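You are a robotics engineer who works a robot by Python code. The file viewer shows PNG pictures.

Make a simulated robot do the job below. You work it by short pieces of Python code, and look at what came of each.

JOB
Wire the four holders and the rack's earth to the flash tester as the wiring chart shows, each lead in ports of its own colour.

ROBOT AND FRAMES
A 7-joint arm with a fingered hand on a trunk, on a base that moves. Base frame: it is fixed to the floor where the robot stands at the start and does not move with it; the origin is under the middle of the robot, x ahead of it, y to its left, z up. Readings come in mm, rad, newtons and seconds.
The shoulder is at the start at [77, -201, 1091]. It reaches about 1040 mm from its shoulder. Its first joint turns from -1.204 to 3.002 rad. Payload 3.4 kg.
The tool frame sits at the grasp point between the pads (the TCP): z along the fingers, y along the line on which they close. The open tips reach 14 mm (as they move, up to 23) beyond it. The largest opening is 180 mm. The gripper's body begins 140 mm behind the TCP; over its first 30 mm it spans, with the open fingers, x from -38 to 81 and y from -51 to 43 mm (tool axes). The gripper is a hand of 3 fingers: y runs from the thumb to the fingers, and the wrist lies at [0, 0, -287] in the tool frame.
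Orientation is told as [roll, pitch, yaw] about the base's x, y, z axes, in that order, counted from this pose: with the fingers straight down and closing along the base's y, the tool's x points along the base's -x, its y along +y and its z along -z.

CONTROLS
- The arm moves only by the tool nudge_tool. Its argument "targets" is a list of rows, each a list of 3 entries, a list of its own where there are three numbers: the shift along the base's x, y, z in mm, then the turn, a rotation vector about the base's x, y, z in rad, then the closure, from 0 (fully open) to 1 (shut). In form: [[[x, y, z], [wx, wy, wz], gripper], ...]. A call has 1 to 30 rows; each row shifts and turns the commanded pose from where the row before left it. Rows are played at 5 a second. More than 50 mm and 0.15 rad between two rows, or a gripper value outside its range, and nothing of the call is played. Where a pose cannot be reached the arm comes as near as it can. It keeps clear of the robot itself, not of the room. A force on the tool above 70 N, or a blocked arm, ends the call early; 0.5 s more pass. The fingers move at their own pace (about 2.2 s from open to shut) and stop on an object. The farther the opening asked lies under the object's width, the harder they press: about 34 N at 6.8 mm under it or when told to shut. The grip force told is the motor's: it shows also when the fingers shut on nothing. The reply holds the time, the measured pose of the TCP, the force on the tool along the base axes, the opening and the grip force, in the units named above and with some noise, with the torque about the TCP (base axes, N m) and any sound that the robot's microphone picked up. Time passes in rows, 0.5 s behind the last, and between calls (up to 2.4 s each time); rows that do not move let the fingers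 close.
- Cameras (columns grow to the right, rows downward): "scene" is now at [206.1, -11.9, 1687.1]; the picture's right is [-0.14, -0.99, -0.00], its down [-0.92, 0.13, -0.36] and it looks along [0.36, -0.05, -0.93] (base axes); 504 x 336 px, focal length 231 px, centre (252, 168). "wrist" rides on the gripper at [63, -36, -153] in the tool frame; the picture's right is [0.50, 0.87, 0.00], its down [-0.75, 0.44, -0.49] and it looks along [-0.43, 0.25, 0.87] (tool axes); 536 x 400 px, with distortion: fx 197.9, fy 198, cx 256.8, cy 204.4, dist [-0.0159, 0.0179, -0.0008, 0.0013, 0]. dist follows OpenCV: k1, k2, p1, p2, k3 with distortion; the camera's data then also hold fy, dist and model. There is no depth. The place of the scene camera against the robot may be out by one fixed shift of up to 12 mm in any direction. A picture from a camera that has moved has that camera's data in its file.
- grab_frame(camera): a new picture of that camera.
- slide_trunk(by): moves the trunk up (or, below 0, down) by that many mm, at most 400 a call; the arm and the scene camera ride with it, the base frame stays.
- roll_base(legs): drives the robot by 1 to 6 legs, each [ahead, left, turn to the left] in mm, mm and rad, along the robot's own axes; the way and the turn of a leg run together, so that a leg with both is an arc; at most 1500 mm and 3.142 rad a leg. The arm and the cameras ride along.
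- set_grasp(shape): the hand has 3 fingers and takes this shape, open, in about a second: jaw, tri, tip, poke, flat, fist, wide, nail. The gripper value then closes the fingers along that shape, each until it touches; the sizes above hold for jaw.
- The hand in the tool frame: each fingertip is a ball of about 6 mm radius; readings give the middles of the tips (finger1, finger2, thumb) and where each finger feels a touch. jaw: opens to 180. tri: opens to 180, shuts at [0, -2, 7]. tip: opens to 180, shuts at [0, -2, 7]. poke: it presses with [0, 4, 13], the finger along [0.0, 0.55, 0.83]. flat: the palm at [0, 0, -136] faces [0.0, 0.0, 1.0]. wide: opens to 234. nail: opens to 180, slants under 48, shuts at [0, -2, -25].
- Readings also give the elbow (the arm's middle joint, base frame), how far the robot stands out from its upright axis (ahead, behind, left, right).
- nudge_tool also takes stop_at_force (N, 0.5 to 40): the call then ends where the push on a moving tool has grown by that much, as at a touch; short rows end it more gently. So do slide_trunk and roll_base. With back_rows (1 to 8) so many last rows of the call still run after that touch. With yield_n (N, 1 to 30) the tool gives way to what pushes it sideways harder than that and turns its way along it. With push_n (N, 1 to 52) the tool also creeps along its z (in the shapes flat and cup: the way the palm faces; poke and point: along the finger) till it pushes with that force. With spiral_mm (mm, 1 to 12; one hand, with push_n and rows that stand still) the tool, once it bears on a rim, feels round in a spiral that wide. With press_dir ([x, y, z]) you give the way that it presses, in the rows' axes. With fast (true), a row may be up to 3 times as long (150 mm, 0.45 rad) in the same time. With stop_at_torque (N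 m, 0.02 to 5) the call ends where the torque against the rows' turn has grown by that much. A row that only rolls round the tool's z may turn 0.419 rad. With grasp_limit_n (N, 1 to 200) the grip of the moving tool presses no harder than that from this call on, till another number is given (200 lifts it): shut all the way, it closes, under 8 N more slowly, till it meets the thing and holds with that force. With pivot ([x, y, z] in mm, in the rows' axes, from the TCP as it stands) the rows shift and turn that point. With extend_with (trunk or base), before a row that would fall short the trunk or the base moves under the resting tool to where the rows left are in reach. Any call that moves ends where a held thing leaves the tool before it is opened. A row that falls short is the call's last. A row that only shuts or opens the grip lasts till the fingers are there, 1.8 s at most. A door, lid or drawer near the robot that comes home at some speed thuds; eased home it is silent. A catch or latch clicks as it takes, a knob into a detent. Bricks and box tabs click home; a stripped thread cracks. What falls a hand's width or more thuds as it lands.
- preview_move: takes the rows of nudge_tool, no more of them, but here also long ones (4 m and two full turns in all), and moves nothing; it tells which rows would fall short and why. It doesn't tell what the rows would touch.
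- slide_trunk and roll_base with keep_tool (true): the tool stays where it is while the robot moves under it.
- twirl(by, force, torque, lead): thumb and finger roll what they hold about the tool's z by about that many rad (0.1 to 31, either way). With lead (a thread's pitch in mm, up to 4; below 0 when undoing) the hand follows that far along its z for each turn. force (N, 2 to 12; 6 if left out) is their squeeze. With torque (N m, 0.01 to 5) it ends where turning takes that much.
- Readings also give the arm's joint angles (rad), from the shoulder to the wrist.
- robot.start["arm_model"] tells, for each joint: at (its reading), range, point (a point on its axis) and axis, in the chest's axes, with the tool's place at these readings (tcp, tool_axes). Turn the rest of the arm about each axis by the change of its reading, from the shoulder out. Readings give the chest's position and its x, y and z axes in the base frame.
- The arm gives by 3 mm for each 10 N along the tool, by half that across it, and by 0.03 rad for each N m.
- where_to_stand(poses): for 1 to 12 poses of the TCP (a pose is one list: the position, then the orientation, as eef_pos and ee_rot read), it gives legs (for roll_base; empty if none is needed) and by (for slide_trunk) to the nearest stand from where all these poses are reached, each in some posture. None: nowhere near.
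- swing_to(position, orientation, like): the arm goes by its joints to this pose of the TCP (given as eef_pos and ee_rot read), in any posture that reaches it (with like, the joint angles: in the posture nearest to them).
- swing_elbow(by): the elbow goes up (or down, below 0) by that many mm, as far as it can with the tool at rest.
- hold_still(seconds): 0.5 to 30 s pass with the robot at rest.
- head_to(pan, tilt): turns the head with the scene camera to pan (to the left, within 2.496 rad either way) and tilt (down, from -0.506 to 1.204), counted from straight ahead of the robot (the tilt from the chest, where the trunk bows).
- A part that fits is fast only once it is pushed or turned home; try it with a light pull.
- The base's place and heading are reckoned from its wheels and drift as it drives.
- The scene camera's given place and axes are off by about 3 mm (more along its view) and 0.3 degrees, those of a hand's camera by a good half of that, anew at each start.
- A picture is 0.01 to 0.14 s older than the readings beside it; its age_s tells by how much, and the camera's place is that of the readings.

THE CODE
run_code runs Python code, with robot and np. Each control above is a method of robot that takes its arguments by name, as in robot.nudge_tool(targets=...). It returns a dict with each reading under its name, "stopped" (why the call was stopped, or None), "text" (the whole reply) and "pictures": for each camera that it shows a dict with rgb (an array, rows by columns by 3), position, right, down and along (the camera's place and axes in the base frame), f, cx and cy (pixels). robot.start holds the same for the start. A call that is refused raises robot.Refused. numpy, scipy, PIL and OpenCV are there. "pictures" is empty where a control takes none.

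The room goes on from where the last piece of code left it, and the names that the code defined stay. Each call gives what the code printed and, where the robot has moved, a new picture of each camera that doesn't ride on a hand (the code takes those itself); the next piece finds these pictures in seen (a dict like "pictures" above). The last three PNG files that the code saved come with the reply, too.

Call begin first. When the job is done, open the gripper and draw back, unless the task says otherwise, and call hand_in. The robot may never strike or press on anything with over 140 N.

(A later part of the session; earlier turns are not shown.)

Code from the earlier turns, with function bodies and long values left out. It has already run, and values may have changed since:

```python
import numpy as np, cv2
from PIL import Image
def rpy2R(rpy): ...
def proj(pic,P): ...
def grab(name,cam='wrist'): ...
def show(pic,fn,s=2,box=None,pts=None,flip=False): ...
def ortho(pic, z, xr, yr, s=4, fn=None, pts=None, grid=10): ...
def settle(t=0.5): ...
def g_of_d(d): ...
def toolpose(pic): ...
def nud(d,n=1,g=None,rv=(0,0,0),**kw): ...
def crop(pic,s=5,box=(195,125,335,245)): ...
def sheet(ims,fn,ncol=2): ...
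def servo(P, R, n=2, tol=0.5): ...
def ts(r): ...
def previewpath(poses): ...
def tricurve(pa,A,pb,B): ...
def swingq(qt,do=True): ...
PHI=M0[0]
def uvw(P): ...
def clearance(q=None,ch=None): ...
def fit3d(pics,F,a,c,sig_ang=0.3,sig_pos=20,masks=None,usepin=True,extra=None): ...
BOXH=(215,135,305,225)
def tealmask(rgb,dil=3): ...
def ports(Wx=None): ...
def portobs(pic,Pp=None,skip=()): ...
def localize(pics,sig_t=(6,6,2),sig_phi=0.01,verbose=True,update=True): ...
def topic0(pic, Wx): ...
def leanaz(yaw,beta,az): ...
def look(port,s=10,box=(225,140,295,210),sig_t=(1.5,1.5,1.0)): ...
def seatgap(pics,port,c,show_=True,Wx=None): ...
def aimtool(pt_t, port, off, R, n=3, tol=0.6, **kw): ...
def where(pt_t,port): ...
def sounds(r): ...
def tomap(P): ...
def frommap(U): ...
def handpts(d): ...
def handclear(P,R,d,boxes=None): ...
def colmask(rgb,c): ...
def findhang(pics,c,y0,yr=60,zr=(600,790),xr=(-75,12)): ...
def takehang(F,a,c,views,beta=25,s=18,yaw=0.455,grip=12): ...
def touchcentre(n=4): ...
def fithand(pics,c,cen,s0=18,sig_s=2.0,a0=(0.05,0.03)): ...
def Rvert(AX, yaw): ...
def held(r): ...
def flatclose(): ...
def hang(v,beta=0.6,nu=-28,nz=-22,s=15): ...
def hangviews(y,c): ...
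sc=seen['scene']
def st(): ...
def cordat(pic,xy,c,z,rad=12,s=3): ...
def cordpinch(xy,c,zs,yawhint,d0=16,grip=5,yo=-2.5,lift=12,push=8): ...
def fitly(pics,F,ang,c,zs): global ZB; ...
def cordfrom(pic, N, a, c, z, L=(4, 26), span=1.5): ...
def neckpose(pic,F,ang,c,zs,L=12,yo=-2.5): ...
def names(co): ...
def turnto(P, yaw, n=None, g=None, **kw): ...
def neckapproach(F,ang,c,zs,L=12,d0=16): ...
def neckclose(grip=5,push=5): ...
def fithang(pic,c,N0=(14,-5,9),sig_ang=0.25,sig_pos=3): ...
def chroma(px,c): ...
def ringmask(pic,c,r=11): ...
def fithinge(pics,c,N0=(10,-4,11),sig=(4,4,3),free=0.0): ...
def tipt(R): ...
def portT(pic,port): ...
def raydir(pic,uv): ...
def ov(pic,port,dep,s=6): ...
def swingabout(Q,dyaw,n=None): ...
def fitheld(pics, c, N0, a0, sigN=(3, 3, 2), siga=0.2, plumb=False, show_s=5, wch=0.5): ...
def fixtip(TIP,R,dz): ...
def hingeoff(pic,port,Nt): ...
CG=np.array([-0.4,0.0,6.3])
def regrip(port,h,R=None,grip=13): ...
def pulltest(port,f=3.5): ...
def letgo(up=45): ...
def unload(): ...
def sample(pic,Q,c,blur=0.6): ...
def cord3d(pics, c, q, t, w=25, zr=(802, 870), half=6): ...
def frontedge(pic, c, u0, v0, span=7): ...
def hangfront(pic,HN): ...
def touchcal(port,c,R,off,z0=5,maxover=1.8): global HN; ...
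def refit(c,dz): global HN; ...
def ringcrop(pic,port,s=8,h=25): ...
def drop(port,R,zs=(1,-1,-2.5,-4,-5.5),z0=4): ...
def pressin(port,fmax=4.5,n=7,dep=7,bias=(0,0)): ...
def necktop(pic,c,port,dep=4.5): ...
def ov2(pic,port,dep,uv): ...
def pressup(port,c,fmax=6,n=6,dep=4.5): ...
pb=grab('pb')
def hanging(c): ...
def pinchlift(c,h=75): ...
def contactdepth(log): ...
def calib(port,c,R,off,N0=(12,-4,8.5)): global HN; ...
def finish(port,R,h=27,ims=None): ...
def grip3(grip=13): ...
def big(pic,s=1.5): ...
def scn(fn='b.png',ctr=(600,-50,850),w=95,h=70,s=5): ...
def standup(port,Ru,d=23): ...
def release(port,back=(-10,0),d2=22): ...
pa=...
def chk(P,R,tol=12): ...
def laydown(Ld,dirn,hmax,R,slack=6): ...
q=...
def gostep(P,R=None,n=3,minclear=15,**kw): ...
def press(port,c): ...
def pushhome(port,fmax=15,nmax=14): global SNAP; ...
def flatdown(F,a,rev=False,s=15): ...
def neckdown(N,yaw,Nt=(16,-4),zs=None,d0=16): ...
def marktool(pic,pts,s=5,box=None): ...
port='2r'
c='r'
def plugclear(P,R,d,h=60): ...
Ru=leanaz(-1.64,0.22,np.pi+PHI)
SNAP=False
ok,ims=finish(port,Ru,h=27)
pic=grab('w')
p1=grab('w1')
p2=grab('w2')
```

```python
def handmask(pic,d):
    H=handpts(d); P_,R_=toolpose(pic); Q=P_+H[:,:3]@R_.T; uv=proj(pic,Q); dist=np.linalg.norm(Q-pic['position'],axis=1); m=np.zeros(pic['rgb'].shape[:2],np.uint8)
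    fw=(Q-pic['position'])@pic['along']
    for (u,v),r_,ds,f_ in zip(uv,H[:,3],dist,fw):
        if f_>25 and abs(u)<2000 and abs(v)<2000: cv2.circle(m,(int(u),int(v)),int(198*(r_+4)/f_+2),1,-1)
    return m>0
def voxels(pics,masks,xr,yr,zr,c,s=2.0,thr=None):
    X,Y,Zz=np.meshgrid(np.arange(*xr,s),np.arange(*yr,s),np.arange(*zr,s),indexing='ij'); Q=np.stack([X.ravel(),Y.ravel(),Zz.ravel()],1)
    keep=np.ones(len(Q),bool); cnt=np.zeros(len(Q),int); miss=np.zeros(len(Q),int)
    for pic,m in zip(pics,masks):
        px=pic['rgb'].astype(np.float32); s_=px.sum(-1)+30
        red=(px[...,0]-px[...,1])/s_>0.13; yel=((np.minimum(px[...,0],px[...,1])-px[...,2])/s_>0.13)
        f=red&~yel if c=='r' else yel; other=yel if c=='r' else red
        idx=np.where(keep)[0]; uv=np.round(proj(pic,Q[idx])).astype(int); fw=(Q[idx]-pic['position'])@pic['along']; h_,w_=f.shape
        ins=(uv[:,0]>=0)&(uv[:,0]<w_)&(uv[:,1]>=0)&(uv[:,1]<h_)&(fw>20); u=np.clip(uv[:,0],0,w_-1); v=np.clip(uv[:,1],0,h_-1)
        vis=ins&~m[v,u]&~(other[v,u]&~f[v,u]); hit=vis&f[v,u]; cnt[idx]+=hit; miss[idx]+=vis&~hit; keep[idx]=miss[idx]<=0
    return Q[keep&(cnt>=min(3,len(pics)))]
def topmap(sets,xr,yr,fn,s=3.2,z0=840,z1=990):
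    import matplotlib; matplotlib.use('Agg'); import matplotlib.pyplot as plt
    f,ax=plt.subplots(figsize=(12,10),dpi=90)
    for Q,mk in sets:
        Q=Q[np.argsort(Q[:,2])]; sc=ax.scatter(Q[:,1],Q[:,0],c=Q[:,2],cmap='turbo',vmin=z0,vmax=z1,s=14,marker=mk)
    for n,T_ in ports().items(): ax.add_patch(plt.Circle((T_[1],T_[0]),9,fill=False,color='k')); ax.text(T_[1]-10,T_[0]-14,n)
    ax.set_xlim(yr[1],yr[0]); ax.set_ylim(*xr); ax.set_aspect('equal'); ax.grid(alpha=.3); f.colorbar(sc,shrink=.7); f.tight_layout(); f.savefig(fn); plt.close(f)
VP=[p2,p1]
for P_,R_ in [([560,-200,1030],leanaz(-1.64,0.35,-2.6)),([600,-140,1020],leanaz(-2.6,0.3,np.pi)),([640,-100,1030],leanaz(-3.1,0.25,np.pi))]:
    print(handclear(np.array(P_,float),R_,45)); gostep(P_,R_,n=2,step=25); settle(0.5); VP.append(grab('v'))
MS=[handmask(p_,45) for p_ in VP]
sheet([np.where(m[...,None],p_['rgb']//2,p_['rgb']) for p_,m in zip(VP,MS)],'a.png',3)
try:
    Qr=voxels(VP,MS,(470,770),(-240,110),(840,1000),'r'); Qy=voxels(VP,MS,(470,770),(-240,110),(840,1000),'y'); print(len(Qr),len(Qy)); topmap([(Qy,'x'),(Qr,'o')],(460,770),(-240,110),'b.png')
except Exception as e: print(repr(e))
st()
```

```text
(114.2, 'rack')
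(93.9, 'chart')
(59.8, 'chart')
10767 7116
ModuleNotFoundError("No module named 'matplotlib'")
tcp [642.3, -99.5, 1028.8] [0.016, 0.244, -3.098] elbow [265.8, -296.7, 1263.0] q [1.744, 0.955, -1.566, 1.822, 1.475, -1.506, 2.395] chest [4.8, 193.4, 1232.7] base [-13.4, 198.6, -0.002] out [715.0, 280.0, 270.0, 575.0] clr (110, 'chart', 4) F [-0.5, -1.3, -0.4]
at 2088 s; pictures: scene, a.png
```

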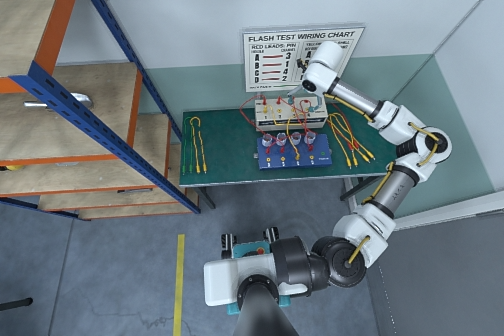

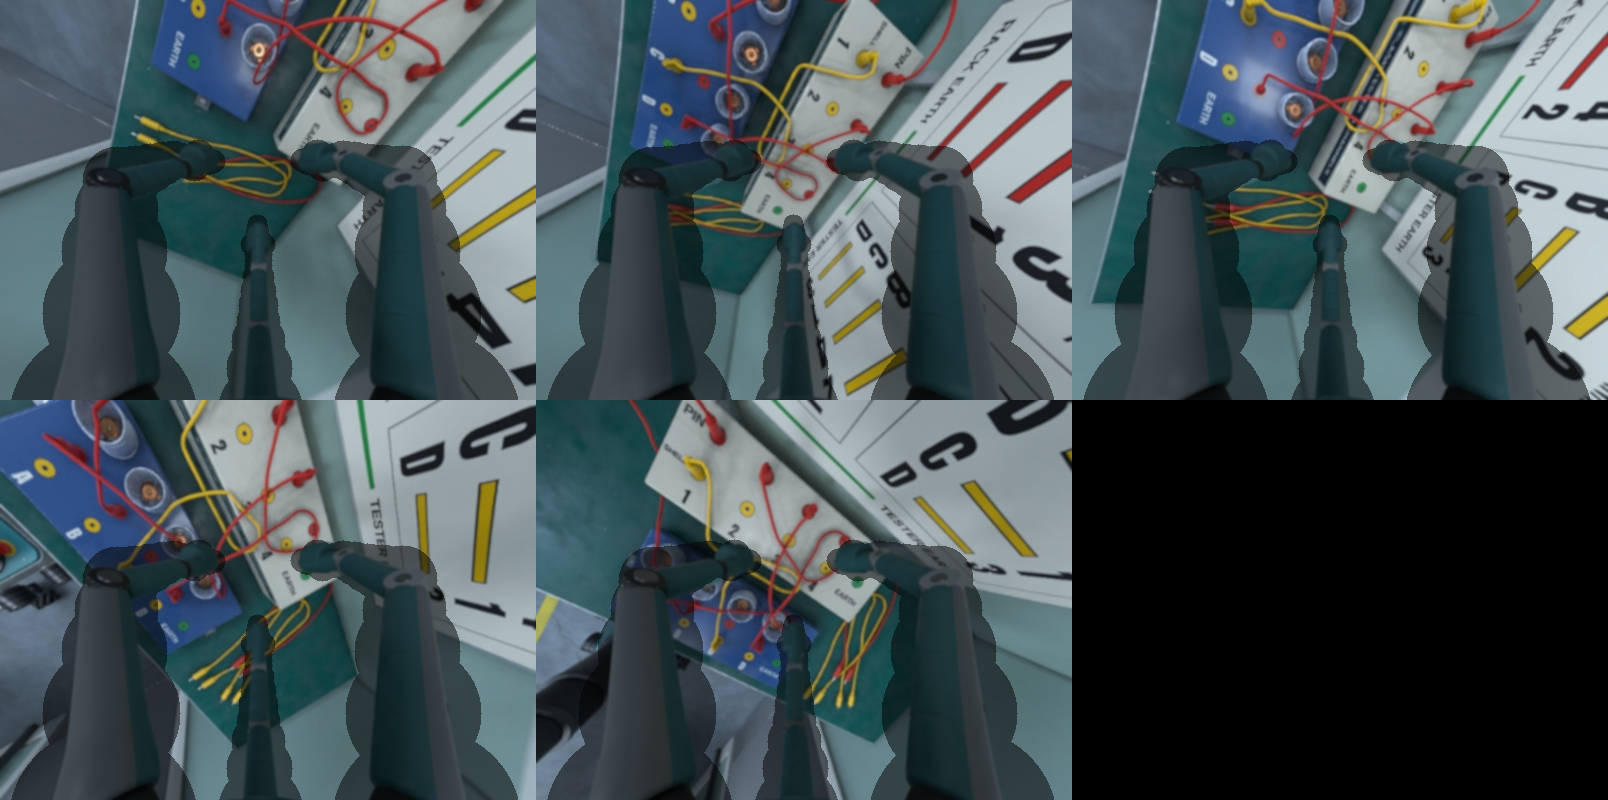

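```python
def topmap(sets,xr,yr,fn,s=3.2,z0=840,z1=1000):
    Hh,Ww=int((xr[1]-xr[0])*s),int((yr[1]-yr[0])*s); a=np.full((Hh,Ww+70,3),255,np.uint8); lut=cv2.applyColorMap(np.arange(256,dtype=np.uint8)[:,None],cv2.COLORMAP_TURBO)[:,0,::-1]
    px=lambda q:(int((yr[1]-q[1])*s),int((xr[1]-q[0])*s))
    for x in np.arange(np.ceil(xr[0]/20)*20,xr[1],20): i=px((x,0))[1]; cv2.line(a,(0,i),(Ww,i),(230,230,230),1); cv2.putText(a,str(int(x)),(2,i+4),0,0.4,(0,0,0),1)
    for y in np.arange(np.ceil(yr[0]/20)*20,yr[1],20): j=px((0,y))[0]; cv2.line(a,(j,0),(j,Hh),(230,230,230),1); cv2.putText(a,str(int(y)),(j-12,12),0,0.4,(0,0,0),1)
    for Q,mk in sets:
        for q in Q[np.argsort(Q[:,2])]:
            col=tuple(int(v) for v in lut[int(np.clip((q[2]-z0)/(z1-z0),0,1)*255)]); cv2.circle(a,px(q),4 if mk=='o' else 2,col,-1)
    for n,T_ in ports().items(): cv2.circle(a,px(T_),int(9*s),(0,0,0),1); cv2.putText(a,n,(px(T_)[0]+30,px(T_)[1]+30),0,0.6,(0,0,0),2)
    for z in np.arange(z0,z1+1,2):
        i=int(Hh-40-(z-z0)/(z1-z0)*(Hh-80)); cv2.rectangle(a,(Ww+5,i-6),(Ww+25,i+6),tuple(int(v) for v in lut[int((z-z0)/(z1-z0)*255)]),-1)
        if z%20==0: cv2.putText(a,str(int(z)),(Ww+28,i+4),0,0.45,(0,0,0),1)
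    Image.fromarray(a).save(fn)
Qr=voxels(VP,MS,(470,770),(-240,110),(840,1000),'r'); topmap([(Qy,'x'),(Qr,'o')],(460,770),(-240,110),'b.png')
```

```text
at 2088 s; pictures: b.png
```

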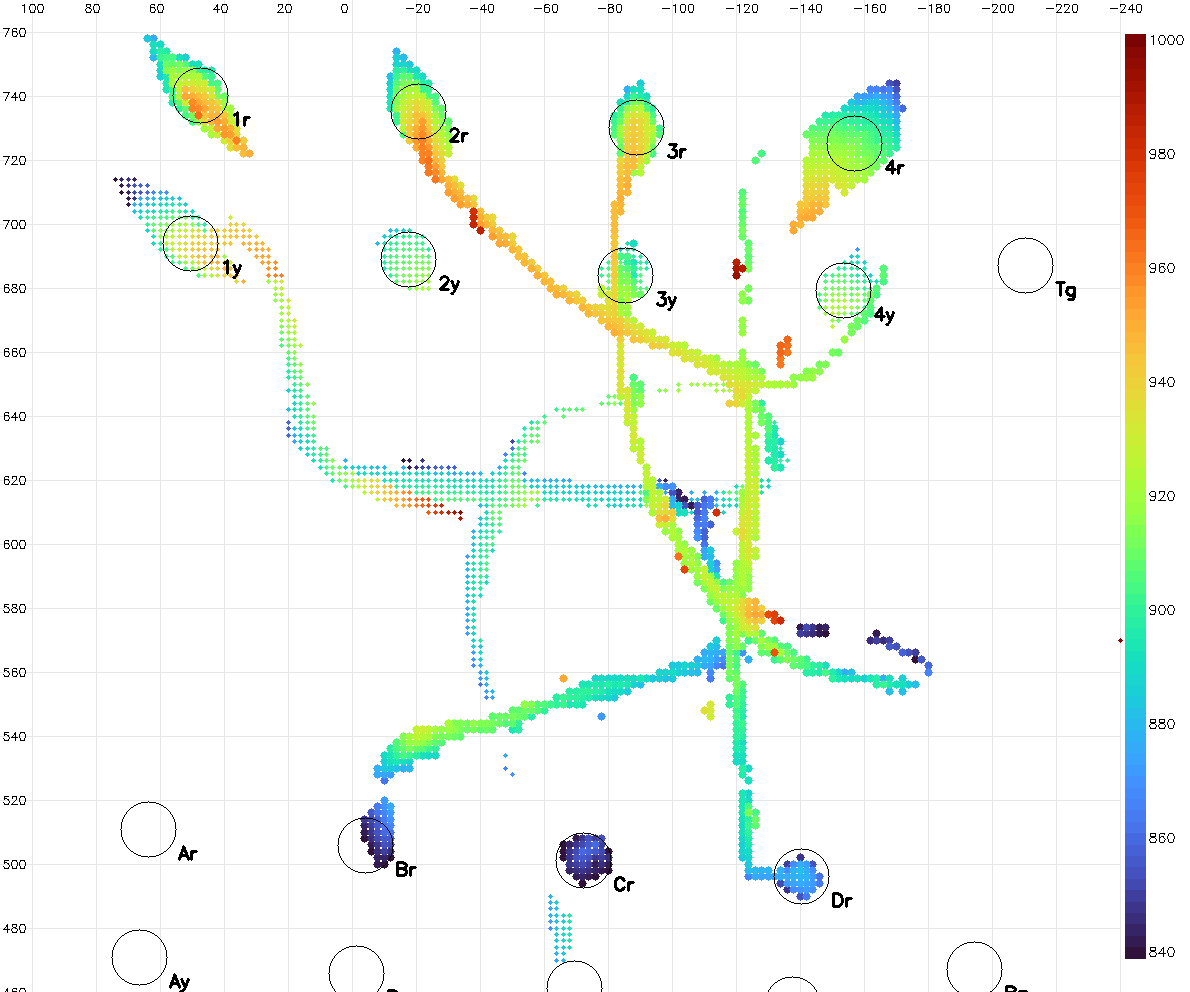

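```python
print(CG)
for x in range(640,730,10):
    m=(np.abs(Qr[:,0]-x)<2.1)&(np.abs(Qr[:,1]+123)<7)&(Qr[:,2]<945)
    if m.any(): print(x,Qr[m].mean(0).round(1),m.sum())
```

```text
[-0.4  0.   6.3]
640 [ 640.3 -126.3  911.9] 29
650 [ 650.1 -122.9  923.7] 104
660 [ 658.7 -122.   916.7] 3
670 [ 669.3 -122.   916.7] 3
680 [ 679.3 -123.3  912.7] 3
690 [ 690.  -124.   908.8] 5
700 [ 700.  -122.   909.2] 5
710 [ 708.8 -122.   905.2] 5
720 [ 721.3 -127.3  904. ] 3
at 2088 s; pictures: none, as the robot has not moved
```

```python
R_=leanaz(PHI,0.0,np.pi); Pp=np.array([690,-123+2.5,900.6+15.3]); print(handclear(Pp,R_,16,['chart']),plugclear(Pp,R_,16))
r=gostep([620,-110,1040],rpy2R([0,0,-2.0]),n=2,step=25,g=g_of_d(24)); r=gostep([640,-120,1030],rpy2R([0,0,-1.0]),n=2,step=25); r=gostep([680,-120,1000],R_,n=2,step=25); st()
pa=grab('v'); localize([pa]); r=gostep(Pp+[0,0,45],R_,n=1,step=10,g=g_of_d(18),stop_at_force=2.5); pb=grab('v')
q,sc=cord3d([pa,pb,VP[0],VP[3]],'r',(690,-123),(1,0),w=12,zr=(901,930)); print(q,sc); show(pb,'a.png',2); st()
```

```text
(6.2, 'chart') (-4.8, '3r')
tcp [678.9, -121.4, 1000.5] [0.0, -0.007, -0.069] elbow [326.5, -238.0, 1256.2] q [1.74, 0.737, -1.574, 1.346, 1.632, -1.66, -0.895] chest [8.1, 194.0, 1220.6] base [-13.4, 198.6, -0.002] out [759.0, 280.0, 270.0, 513.0] clr (26, 'chart', 3) F [0.6, 0.3, -0.3]
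ports [['Ay', '2y', 'Tg']] shift [-2.268 -1.123  0.041  0.003] rms px 0.03
Traceback (most recent call last):
  File "code242", line 3, in <module>
    pa=grab('v'); localize([pa]); r=gostep(Pp+[0,0,45],R_,n=1,step=10,g=g_of_d(18),stop_at_force=2.5); pb=grab('v')
                                    ~~~~~~^^^^^^^^^^^^^^^^^^^^^^^^^^^^^^^^^^^^^^^^^^^^^^^^^^^^^^^^^^^
  File "code212", line 7, in gostep
    if c[0]<minclear: raise RuntimeError(f'clearance {c} elbow {r["elbow"]}')
                      ^^^^^^^^^^^^^^^^^^^^^^^^^^^^^^^^^^^^^^^^^^^^^^^^^^^^^^^
RuntimeError: clearance (10, 'chart', 3) elbow [335.5, -223.8, 1240.2]
at 2099 s; pictures: scene
```

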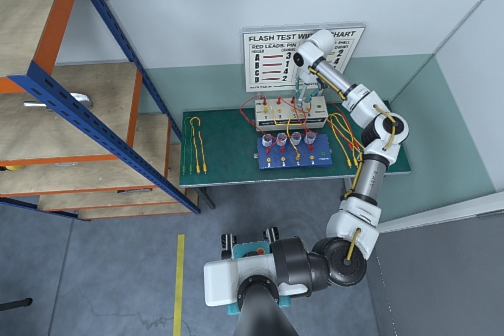

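```python
st()
for yaw,b,az in [(PHI,0.15,np.pi),(-0.3,0.15,np.pi),(-0.45,0.15,np.pi),(-0.3,0.2,-2.6)]:
    R_=leanaz(yaw,b,az); print(yaw,b,az,handclear(Pp,R_,16,['chart']),plugclear(Pp,R_,16,h=45))
R_=leanaz(-0.35,0.16,-2.8); r=gostep(Pp+[-6,0,45],R_,n=1,step=10,astep=0.05,g=g_of_d(18),stop_at_force=2.5); pb=grab('v'); localize([pb,VP[0],VP[3]])
q,sc=cord3d([pb,VP[0],VP[3],VP[1]],'r',(690,-123),(1,0),w=12,zr=(901,930)); print(q,sc); show(pb,'a.png',2); st()
```

```text
tcp [691.0, -117.7, 962.2] [0.004, 0.006, -0.069] elbow [335.5, -223.8, 1240.2] q [1.653, 0.693, -1.569, 1.267, 1.593, -1.606, -0.929] chest [6.4, 193.1, 1230.1] base [-13.5, 198.6, -0.002] out [770.0, 280.0, 270.0, 499.0] clr (10, 'chart', 3) F [1.0, 0.7, -0.8]
-0.06755702012005324 0.15 3.141592653589793 (15.2, 'chart') (2.1, '3r')
-0.3 0.15 3.141592653589793 (9.7, 'chart') (9.4, '3r')
-0.45 0.15 3.141592653589793 (7.8, 'chart') (14.7, '3r')
-0.3 0.2 -2.6 (10.9, 'chart') (12.3, '3r')
ports [['Tg'], ['Rg'], ['Ay', 'By', '2y', 'Cr', 'Dy', 'Rg']] shift [ 1.598 -0.29   0.522 -0.001] rms px 0.4
[ 690.    -123.476  910.757] 0.1840417262044915
tcp [684.2, -122.3, 959.2] [0.1, -0.126, -0.354] elbow [296.6, -274.9, 1226.4] q [1.614, 0.859, -1.536, 1.527, 1.508, -1.454, -0.557] chest [5.7, 193.9, 1230.1] base [-13.5, 198.6, -0.002] out [755.0, 280.0, 270.0, 551.0] clr (52, 'chart', 4) F [0.5, 0.3, 0.5]
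at 2101 s; pictures: scene, a.png
```

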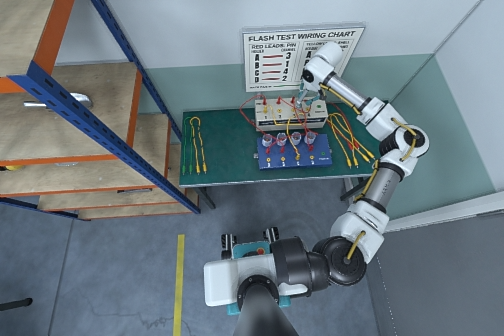

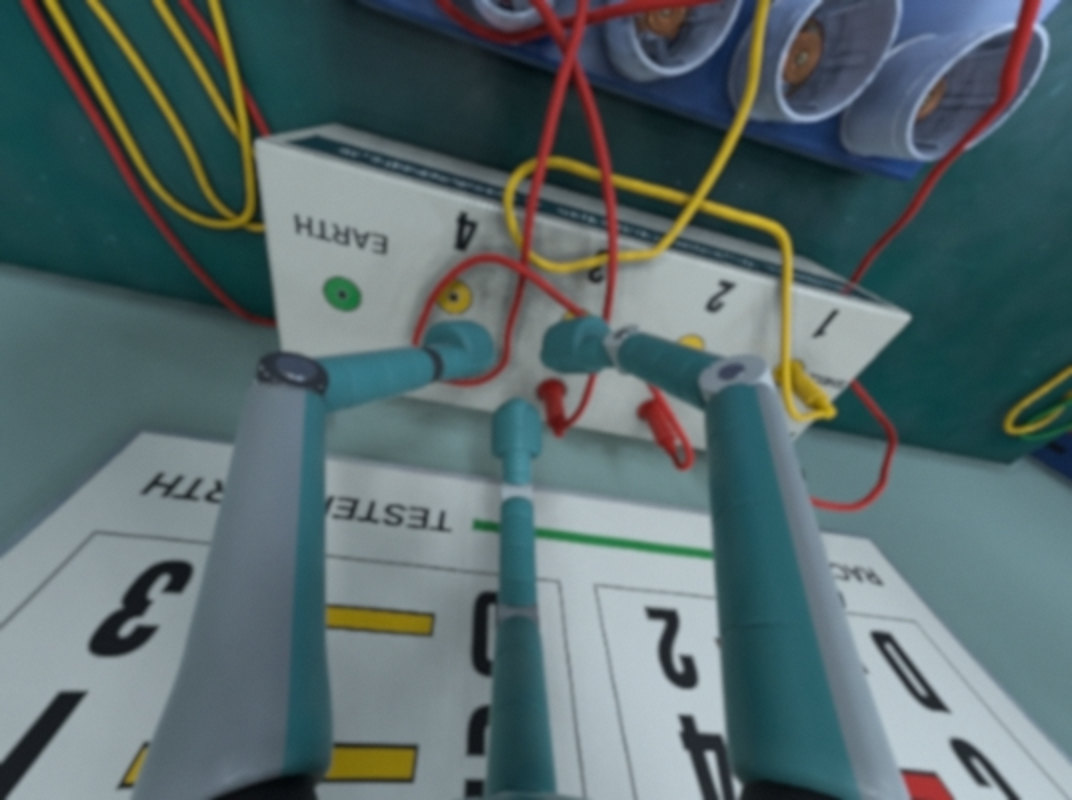

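```python
Pp=np.array([690,-123.3,909.8])-R_@np.array([0,-2.5,8.]); nud([0,0,0],2,g=g_of_d(16))
p_=toolpose(grab('q'))[0]; r=nud(Pp+[0,0,8]-p_,8,stop_at_force=2.5); pic=servo(Pp+[0,0,4],R_,n=2); r=nud([0,0,-4.5],5,stop_at_force=2.5); ts(r); pic=grab('q'); print(toolpose(pic)[0]-Pp); ims=[crop(pic,5,BOXH)]
r=nud([0,0,0],3,g=1.0,grasp_limit_n=5); ts(r); ims.append(crop(grab('q'),5,BOXH))
r=nud([-5,0,22],6,stop_at_force=2.5); ts(r); pic=grab('q'); ims.append(crop(pic,5,BOXH)); sheet(ims,'a.png',3); show(pic,'b.png',2)
```

```text
F [-0.4, 0.0, 0.6] w 21.4 gf 0.0 tips [[14, 8, 8], [-14, 9, 7], [-1, -16, 7]] touch None 
[ 1.157  3.468 -0.081]
F [-0.2, -0.1, 2.7] w 0.0 gf 0.0 tips [[6, 4, 8], [-5, 3, 9], [-1, -6, 10]] touch None 
F [0.8, -0.4, 0.5] w 0.0 gf 4.5 tips [[5, 2, 8], [-4, 4, 8], [-1, -4, 7]] touch None
at 2110 s; pictures: scene, a.png, b.png
```

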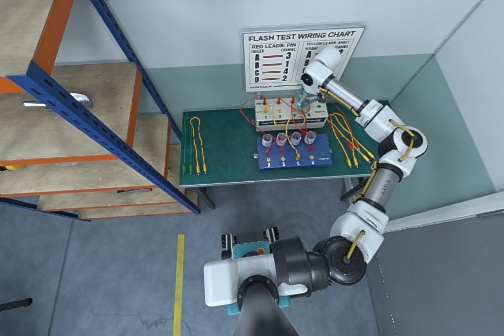

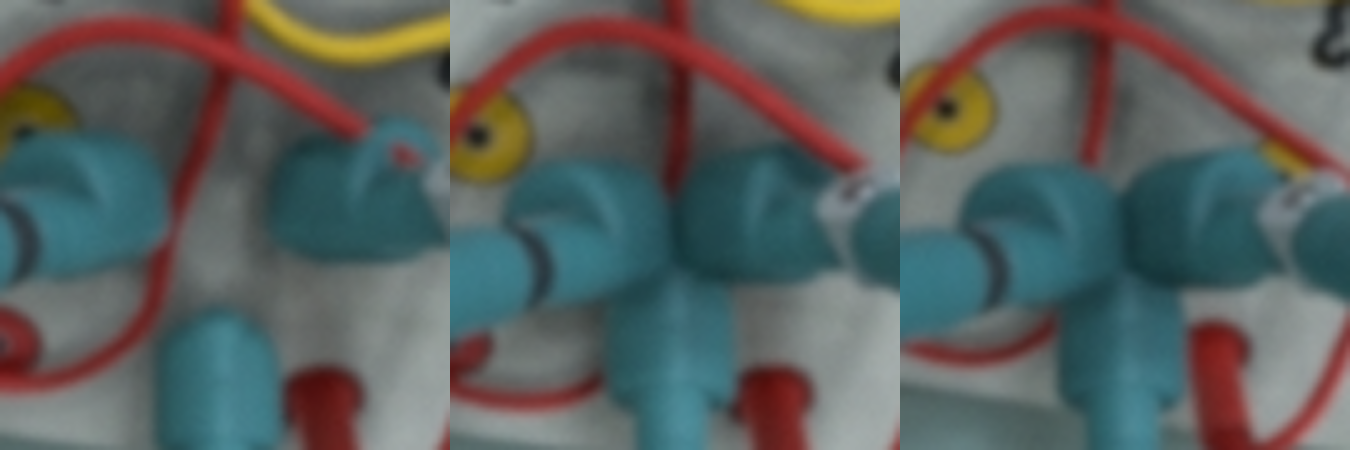

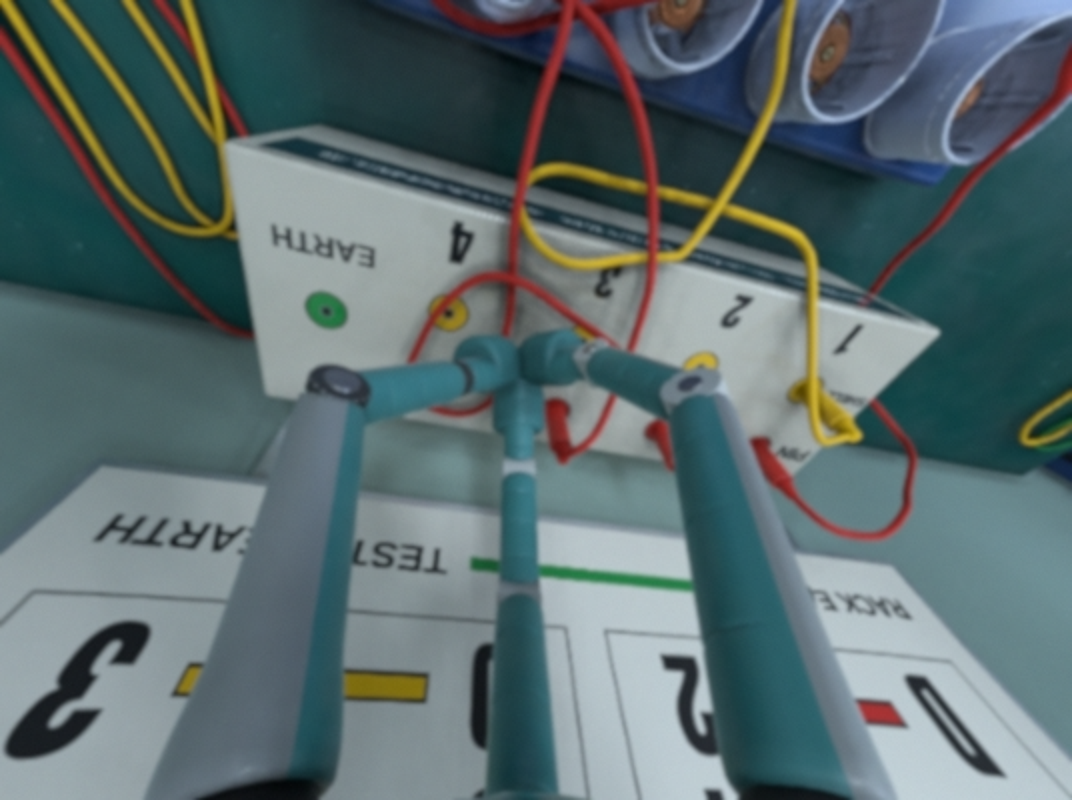

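```python
r=nud([-8,0,50],6,stop_at_force=2.5); ts(r)
R_=leanaz(0.3,0.1,np.pi); VQ=[]
for P_ in ([665,-120,995],[660,-175,990],[625,-150,985]):
    gostep(P_,R_,n=1,step=15,g=g_of_d(35)); settle(0.4); VQ.append(grab('v'))
MQ=[handmask(p_,35) for p_ in VQ]; sheet([p_['rgb'] for p_ in VQ],'a.png',3)
Qr=voxels(VQ,MQ,(560,770),(-200,0),(880,970),'r',s=1.5); Qy=voxels(VQ,MQ,(560,770),(-200,0),(880,970),'y',s=1.5); topmap([(Qy,'x'),(Qr,'o')],(560,770),(-220,0),'b.png',s=4.5,z0=880,z1=960); st()
```

```text
F [-1.0, -0.1, -0.4] w 0.0 gf 5.0 tips [[5, 2, 8], [-4, 3, 9], [0, -5, 8]] touch None 
Traceback (most recent call last):
  File "code245", line 4, in <module>
    gostep(P_,R_,n=1,step=15,g=g_of_d(35)); settle(0.4); VQ.append(grab('v'))
                                            ~~~~~~^^^^^
  File "code9", line 3, in settle
    return upd(robot.hold_still(seconds=t))
               ~~~~~~~~~~~~~~~~^^^^^^^^^^^
Refused: 0.4 is not a number from 0.5 to 30
at 2117 s; pictures: scene
```

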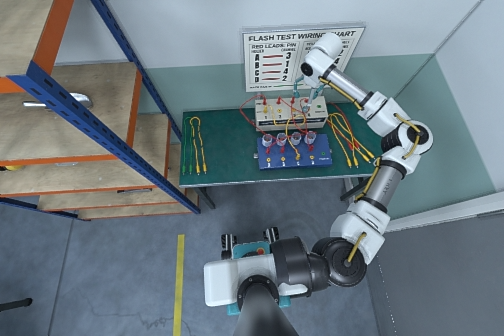

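```python
VQ=[]
for P_ in ([665,-120,995],[660,-175,990],[625,-150,985]):
    gostep(P_,R_,n=1,step=15,g=g_of_d(35)); settle(0.5); VQ.append(grab('v'))
MQ=[handmask(p_,35) for p_ in VQ]; sheet([p_['rgb'] for p_ in VQ],'a.png',3)
Qr=voxels(VQ,MQ,(560,770),(-200,0),(880,970),'r',s=1.5); Qy=voxels(VQ,MQ,(560,770),(-200,0),(880,970),'y',s=1.5); topmap([(Qy,'x'),(Qr,'o')],(560,770),(-220,0),'b.png',s=4.5,z0=880,z1=960); st()
```

```text
tcp [626.2, -151.1, 985.5] [-0.035, -0.09, 0.294] elbow [261.5, -300.4, 1245.5] q [1.688, 0.972, -1.559, 1.695, 1.545, -1.569, -1.143] chest [5.9, 193.0, 1228.6] base [-13.5, 198.6, -0.002] out [690.0, 280.0, 270.0, 580.0] clr (98, 'chart', 3) F [-0.3, -0.3, -0.1]
at 2121 s; pictures: scene, a.png, b.png
```

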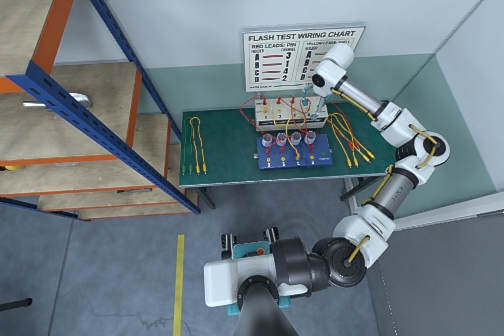

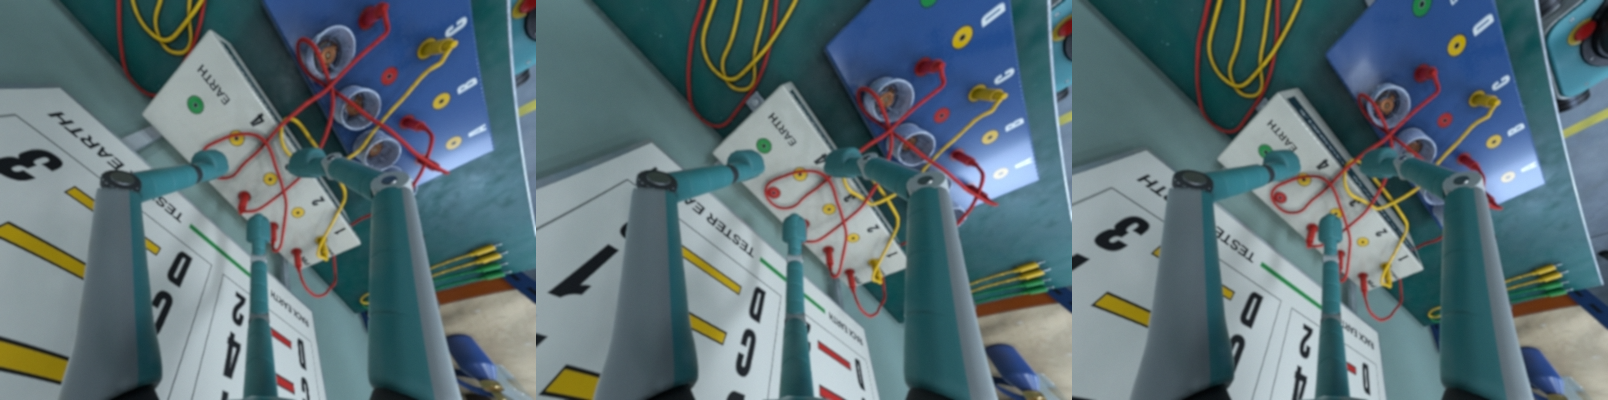

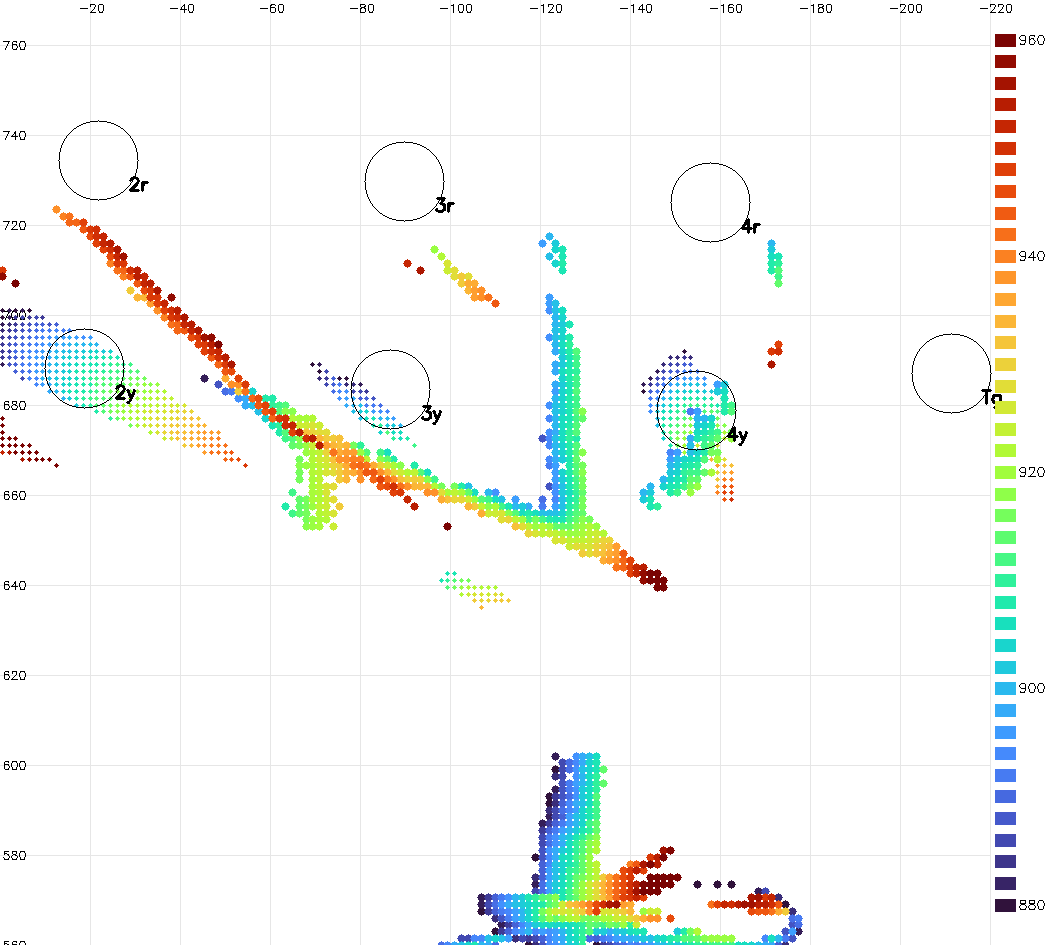

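```python
for x in (600,612,625,640): print(x,cord3d(VQ[:2],'r',(x,-126),(1,0),w=10,zr=(890,945)),cord3d(VQ,'r',(x,-126),(1,0),w=10,zr=(890,945)))
R_=rpy2R([0,0,PHI]); gostep([612,-123,965],R_,n=1,step=12,g=g_of_d(18)); settle(0.5); pb=grab('v'); show(pb,'a.png',2)
for x in (600,612,625): print(x,cord3d(VQ[:2]+[pb],'r',(x,-126),(1,0),w=10,zr=(890,945)))
```

```text
600 (array([ 600.   , -128.732,  901.117]), np.float64(0.2803688820806278)) (array([ 600.   , -130.472,  904.718]), np.float64(0.23584599861586214))
612 (array([ 612.  , -123.71,  890.42]), np.float64(1.2424326496139491e-05)) (array([ 612.   , -123.716,  890.433]), np.float64(0.0002842899714674252))
625 (array([ 625. , -130. ,  944.5]), np.float64(3.4505682134083447e-06)) (array([ 625. , -130. ,  944.5]), np.float64(6.117761238793954e-05))
640 (array([ 640.   , -135.912,  943.939]), np.float64(0.037869930249043636)) (array([ 640.   , -135.916,  943.921]), np.float64(0.05958962299161102))
600 (array([ 600.   , -128.885,  901.257]), np.float64(0.287998201659577))
612 (array([ 612.   , -125.094,  890.617]), np.float64(0.00021694018237027152))
625 (array([ 625. , -131.5,  944. ]), np.float64(6.838197457483812e-05))
at 2123 s; pictures: scene, a.png
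```

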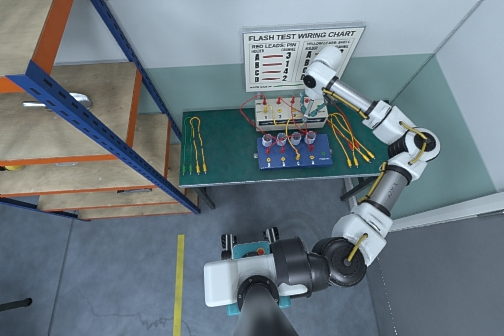

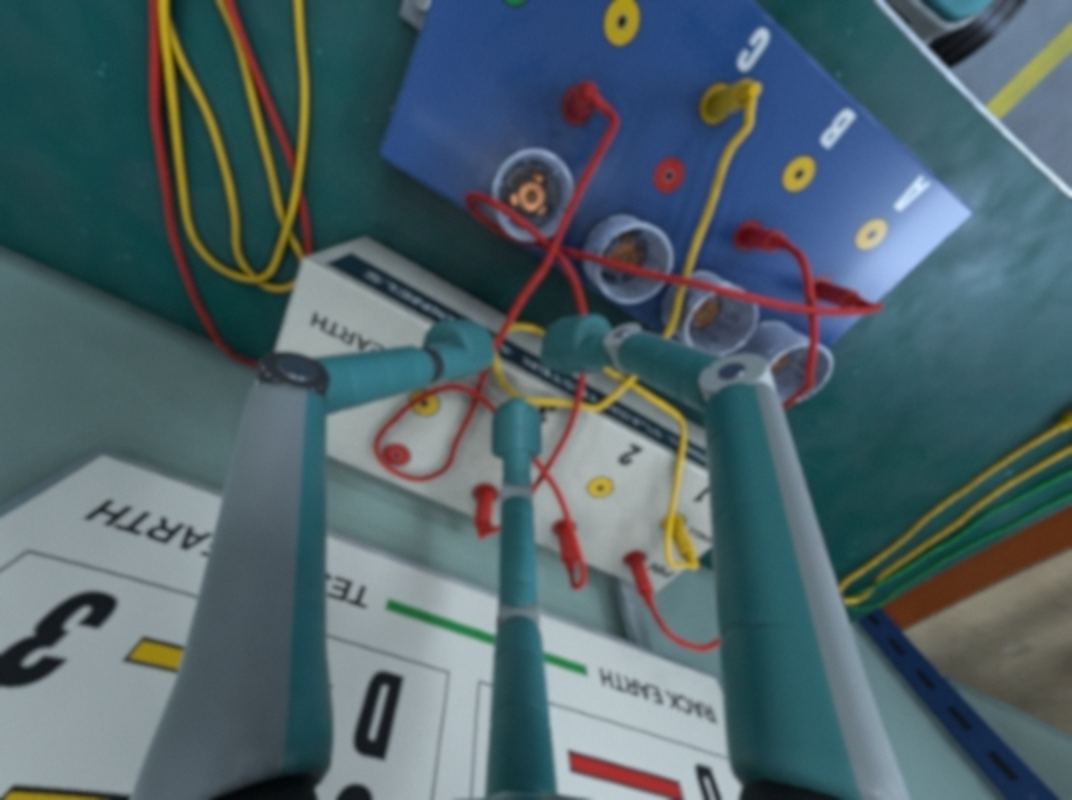

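```python
VR=[pb]
for P_ in ([640,-165,968],[640,-95,975]):
    gostep(P_,R_,n=1,step=15); settle(0.5); VR.append(grab('v'))
for x in (595,605,615,625,635): print(x,cord3d(VR,'r',(x,-128),(1,0),w=12,zr=(885,945)),cord3d(VR[1:],'r',(x,-128),(1,0),w=12,zr=(885,945)))
sheet([p_['rgb'] for p_ in VR],'a.png',3)
```

```text
595 (array([ 595.   , -128.03 ,  900.514]), np.float64(0.2956889763327997)) (array([ 595.   , -127.937,  900.992]), np.float64(0.2944547479865931))
605 (array([ 605.   , -128.957,  902.56 ]), np.float64(0.28487767784736207)) (array([ 605.   , -128.852,  903.364]), np.float64(0.2931125030290914))
615 (array([ 615.   , -128.218,  894.399]), np.float64(0.13697984802959148)) (array([ 615.   , -127.745,  893.345]), np.float64(0.10846078280365816))
625 (array([ 625.   , -122.046,  944.5  ]), np.float64(0.0021784446342460527)) (array([ 625.   , -122.028,  944.5  ]), np.float64(0.0006250525793861895))
635 (array([ 635.   , -116.614,  929.914]), np.float64(0.018189588923058383)) (array([ 635.   , -116.678,  931.86 ]), np.float64(0.0192066629894565))
at 2127 s; pictures: scene, a.png
```

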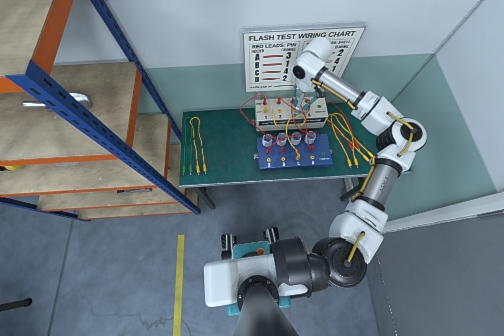

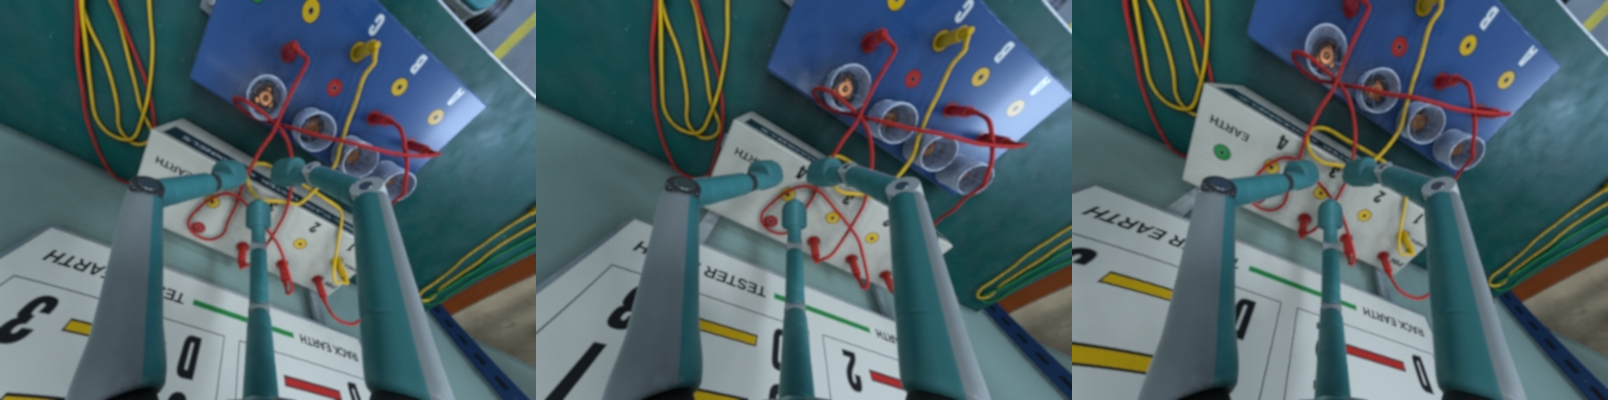

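```python
Ru=leanaz(-1.64,0.22,np.pi+PHI); gostep([660,-145,985],leanaz(-0.8,0.15,np.pi),n=1,step=15,g=g_of_d(8)); gostep([700,-147,965],Ru,n=2,step=15); nud([0,0,0],2,g=1.0,grasp_limit_n=4)
pic=grab('v'); ortho(pic,903,(630,760),(-230,-80),s=6,fn='a.png'); show(pic,'b.png',2); st()
Pp=np.array([708,-147,916.]); print(handclear(Pp,Ru,6,['chart']),plugclear(Pp,Ru,6))
```

```text
tcp [699.9, -148.8, 964.4] [0.223, 0.0, -1.639] elbow [293.9, -278.1, 1232.5] q [1.595, 0.874, -1.534, 1.531, 1.405, -1.428, 0.731] chest [5.3, 194.2, 1234.7] base [-13.5, 198.6, -0.002] out [738.0, 280.0, 270.0, 555.0] clr (45, 'chart', 4) F [0.2, -0.7, 0.0]
(26.3, 'chart') (8.4, '3r')
at 2133 s; pictures: scene, a.png, b.png
```

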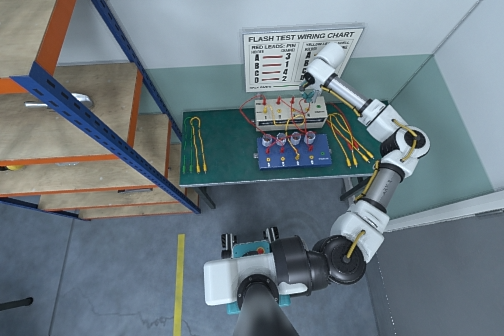

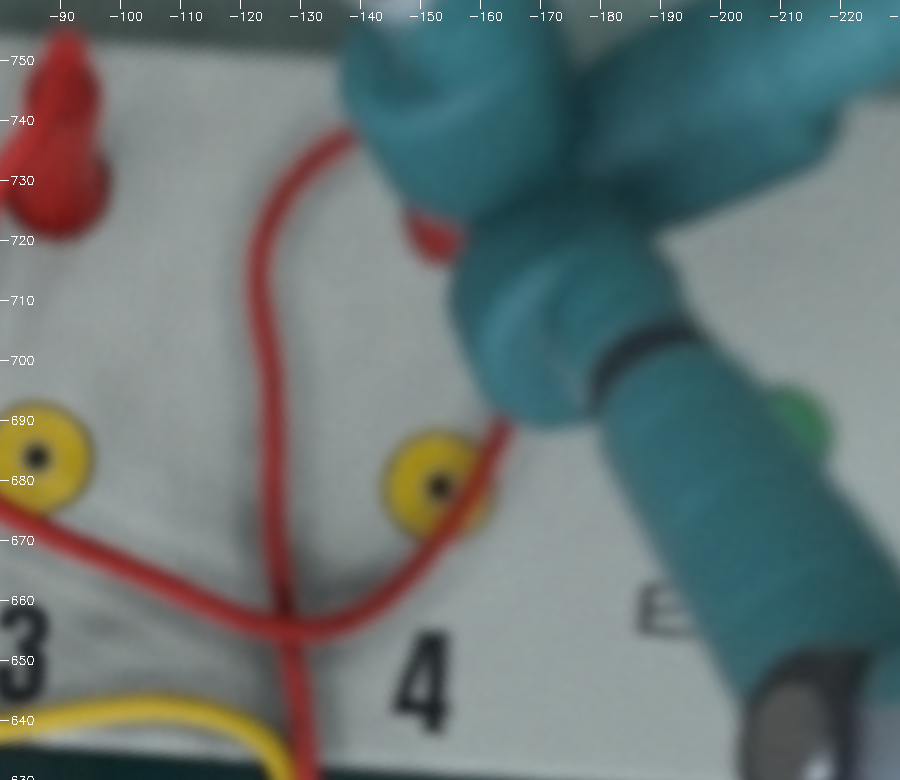

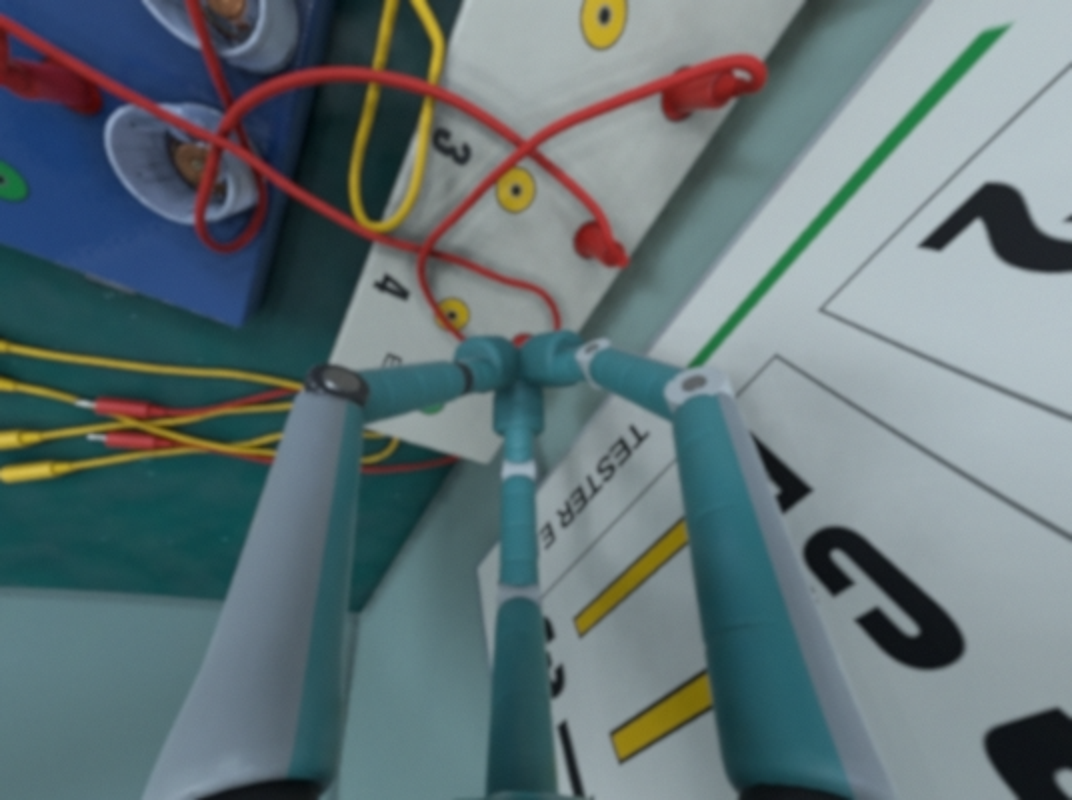

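```python
p_=toolpose(grab('q'))[0]; r=nud(np.array([712,-148,925.])-p_,6,stop_at_force=2.5); r=nud([0,0,-14],14,stop_at_force=2); ts(r); r=settle(0.5); pic=grab('q'); print(toolpose(pic)[0],r['force']); ims=[crop(pic,3,(170,90,350,240))]
if r['force'][2]>1.5: nud([0,0,0.7],1)
for dxy in [(-8,-25),(-22,-20),(-28,-8)]:
    r=nud([*dxy,0],6,stop_at_force=4); pic=grab('q'); print(toolpose(pic)[0].round(1),r['force'],r['stopped']); ims.append(crop(pic,3,(170,90,350,240)))
    if r['stopped']: break
sheet(ims,'a.png',2); show(pic,'b.png',2)
```

```text
F [0.3, -0.8, -0.2] w 0.0 gf 3.8 tips [[5, 4, 8], [-5, 4, 8], [0, -4, 8]] touch None stopped in row 13: the force on the tool changed by as much as was asked; the commanded pose now lies on the row's line, as far along as the tool got
[ 712.303 -145.656  916.379] [-0.9, -0.7, 0.2]
[ 704.5 -170.3  916.1] [-0.1, -0.4, -0.1] None
[ 683.2 -191.1  915.7] [0.4, 0.5, 0.5] None
[ 653.8 -199.3  916.4] [0.6, -0.3, 0.7] None
at 2144 s; pictures: scene, a.png, b.png
```

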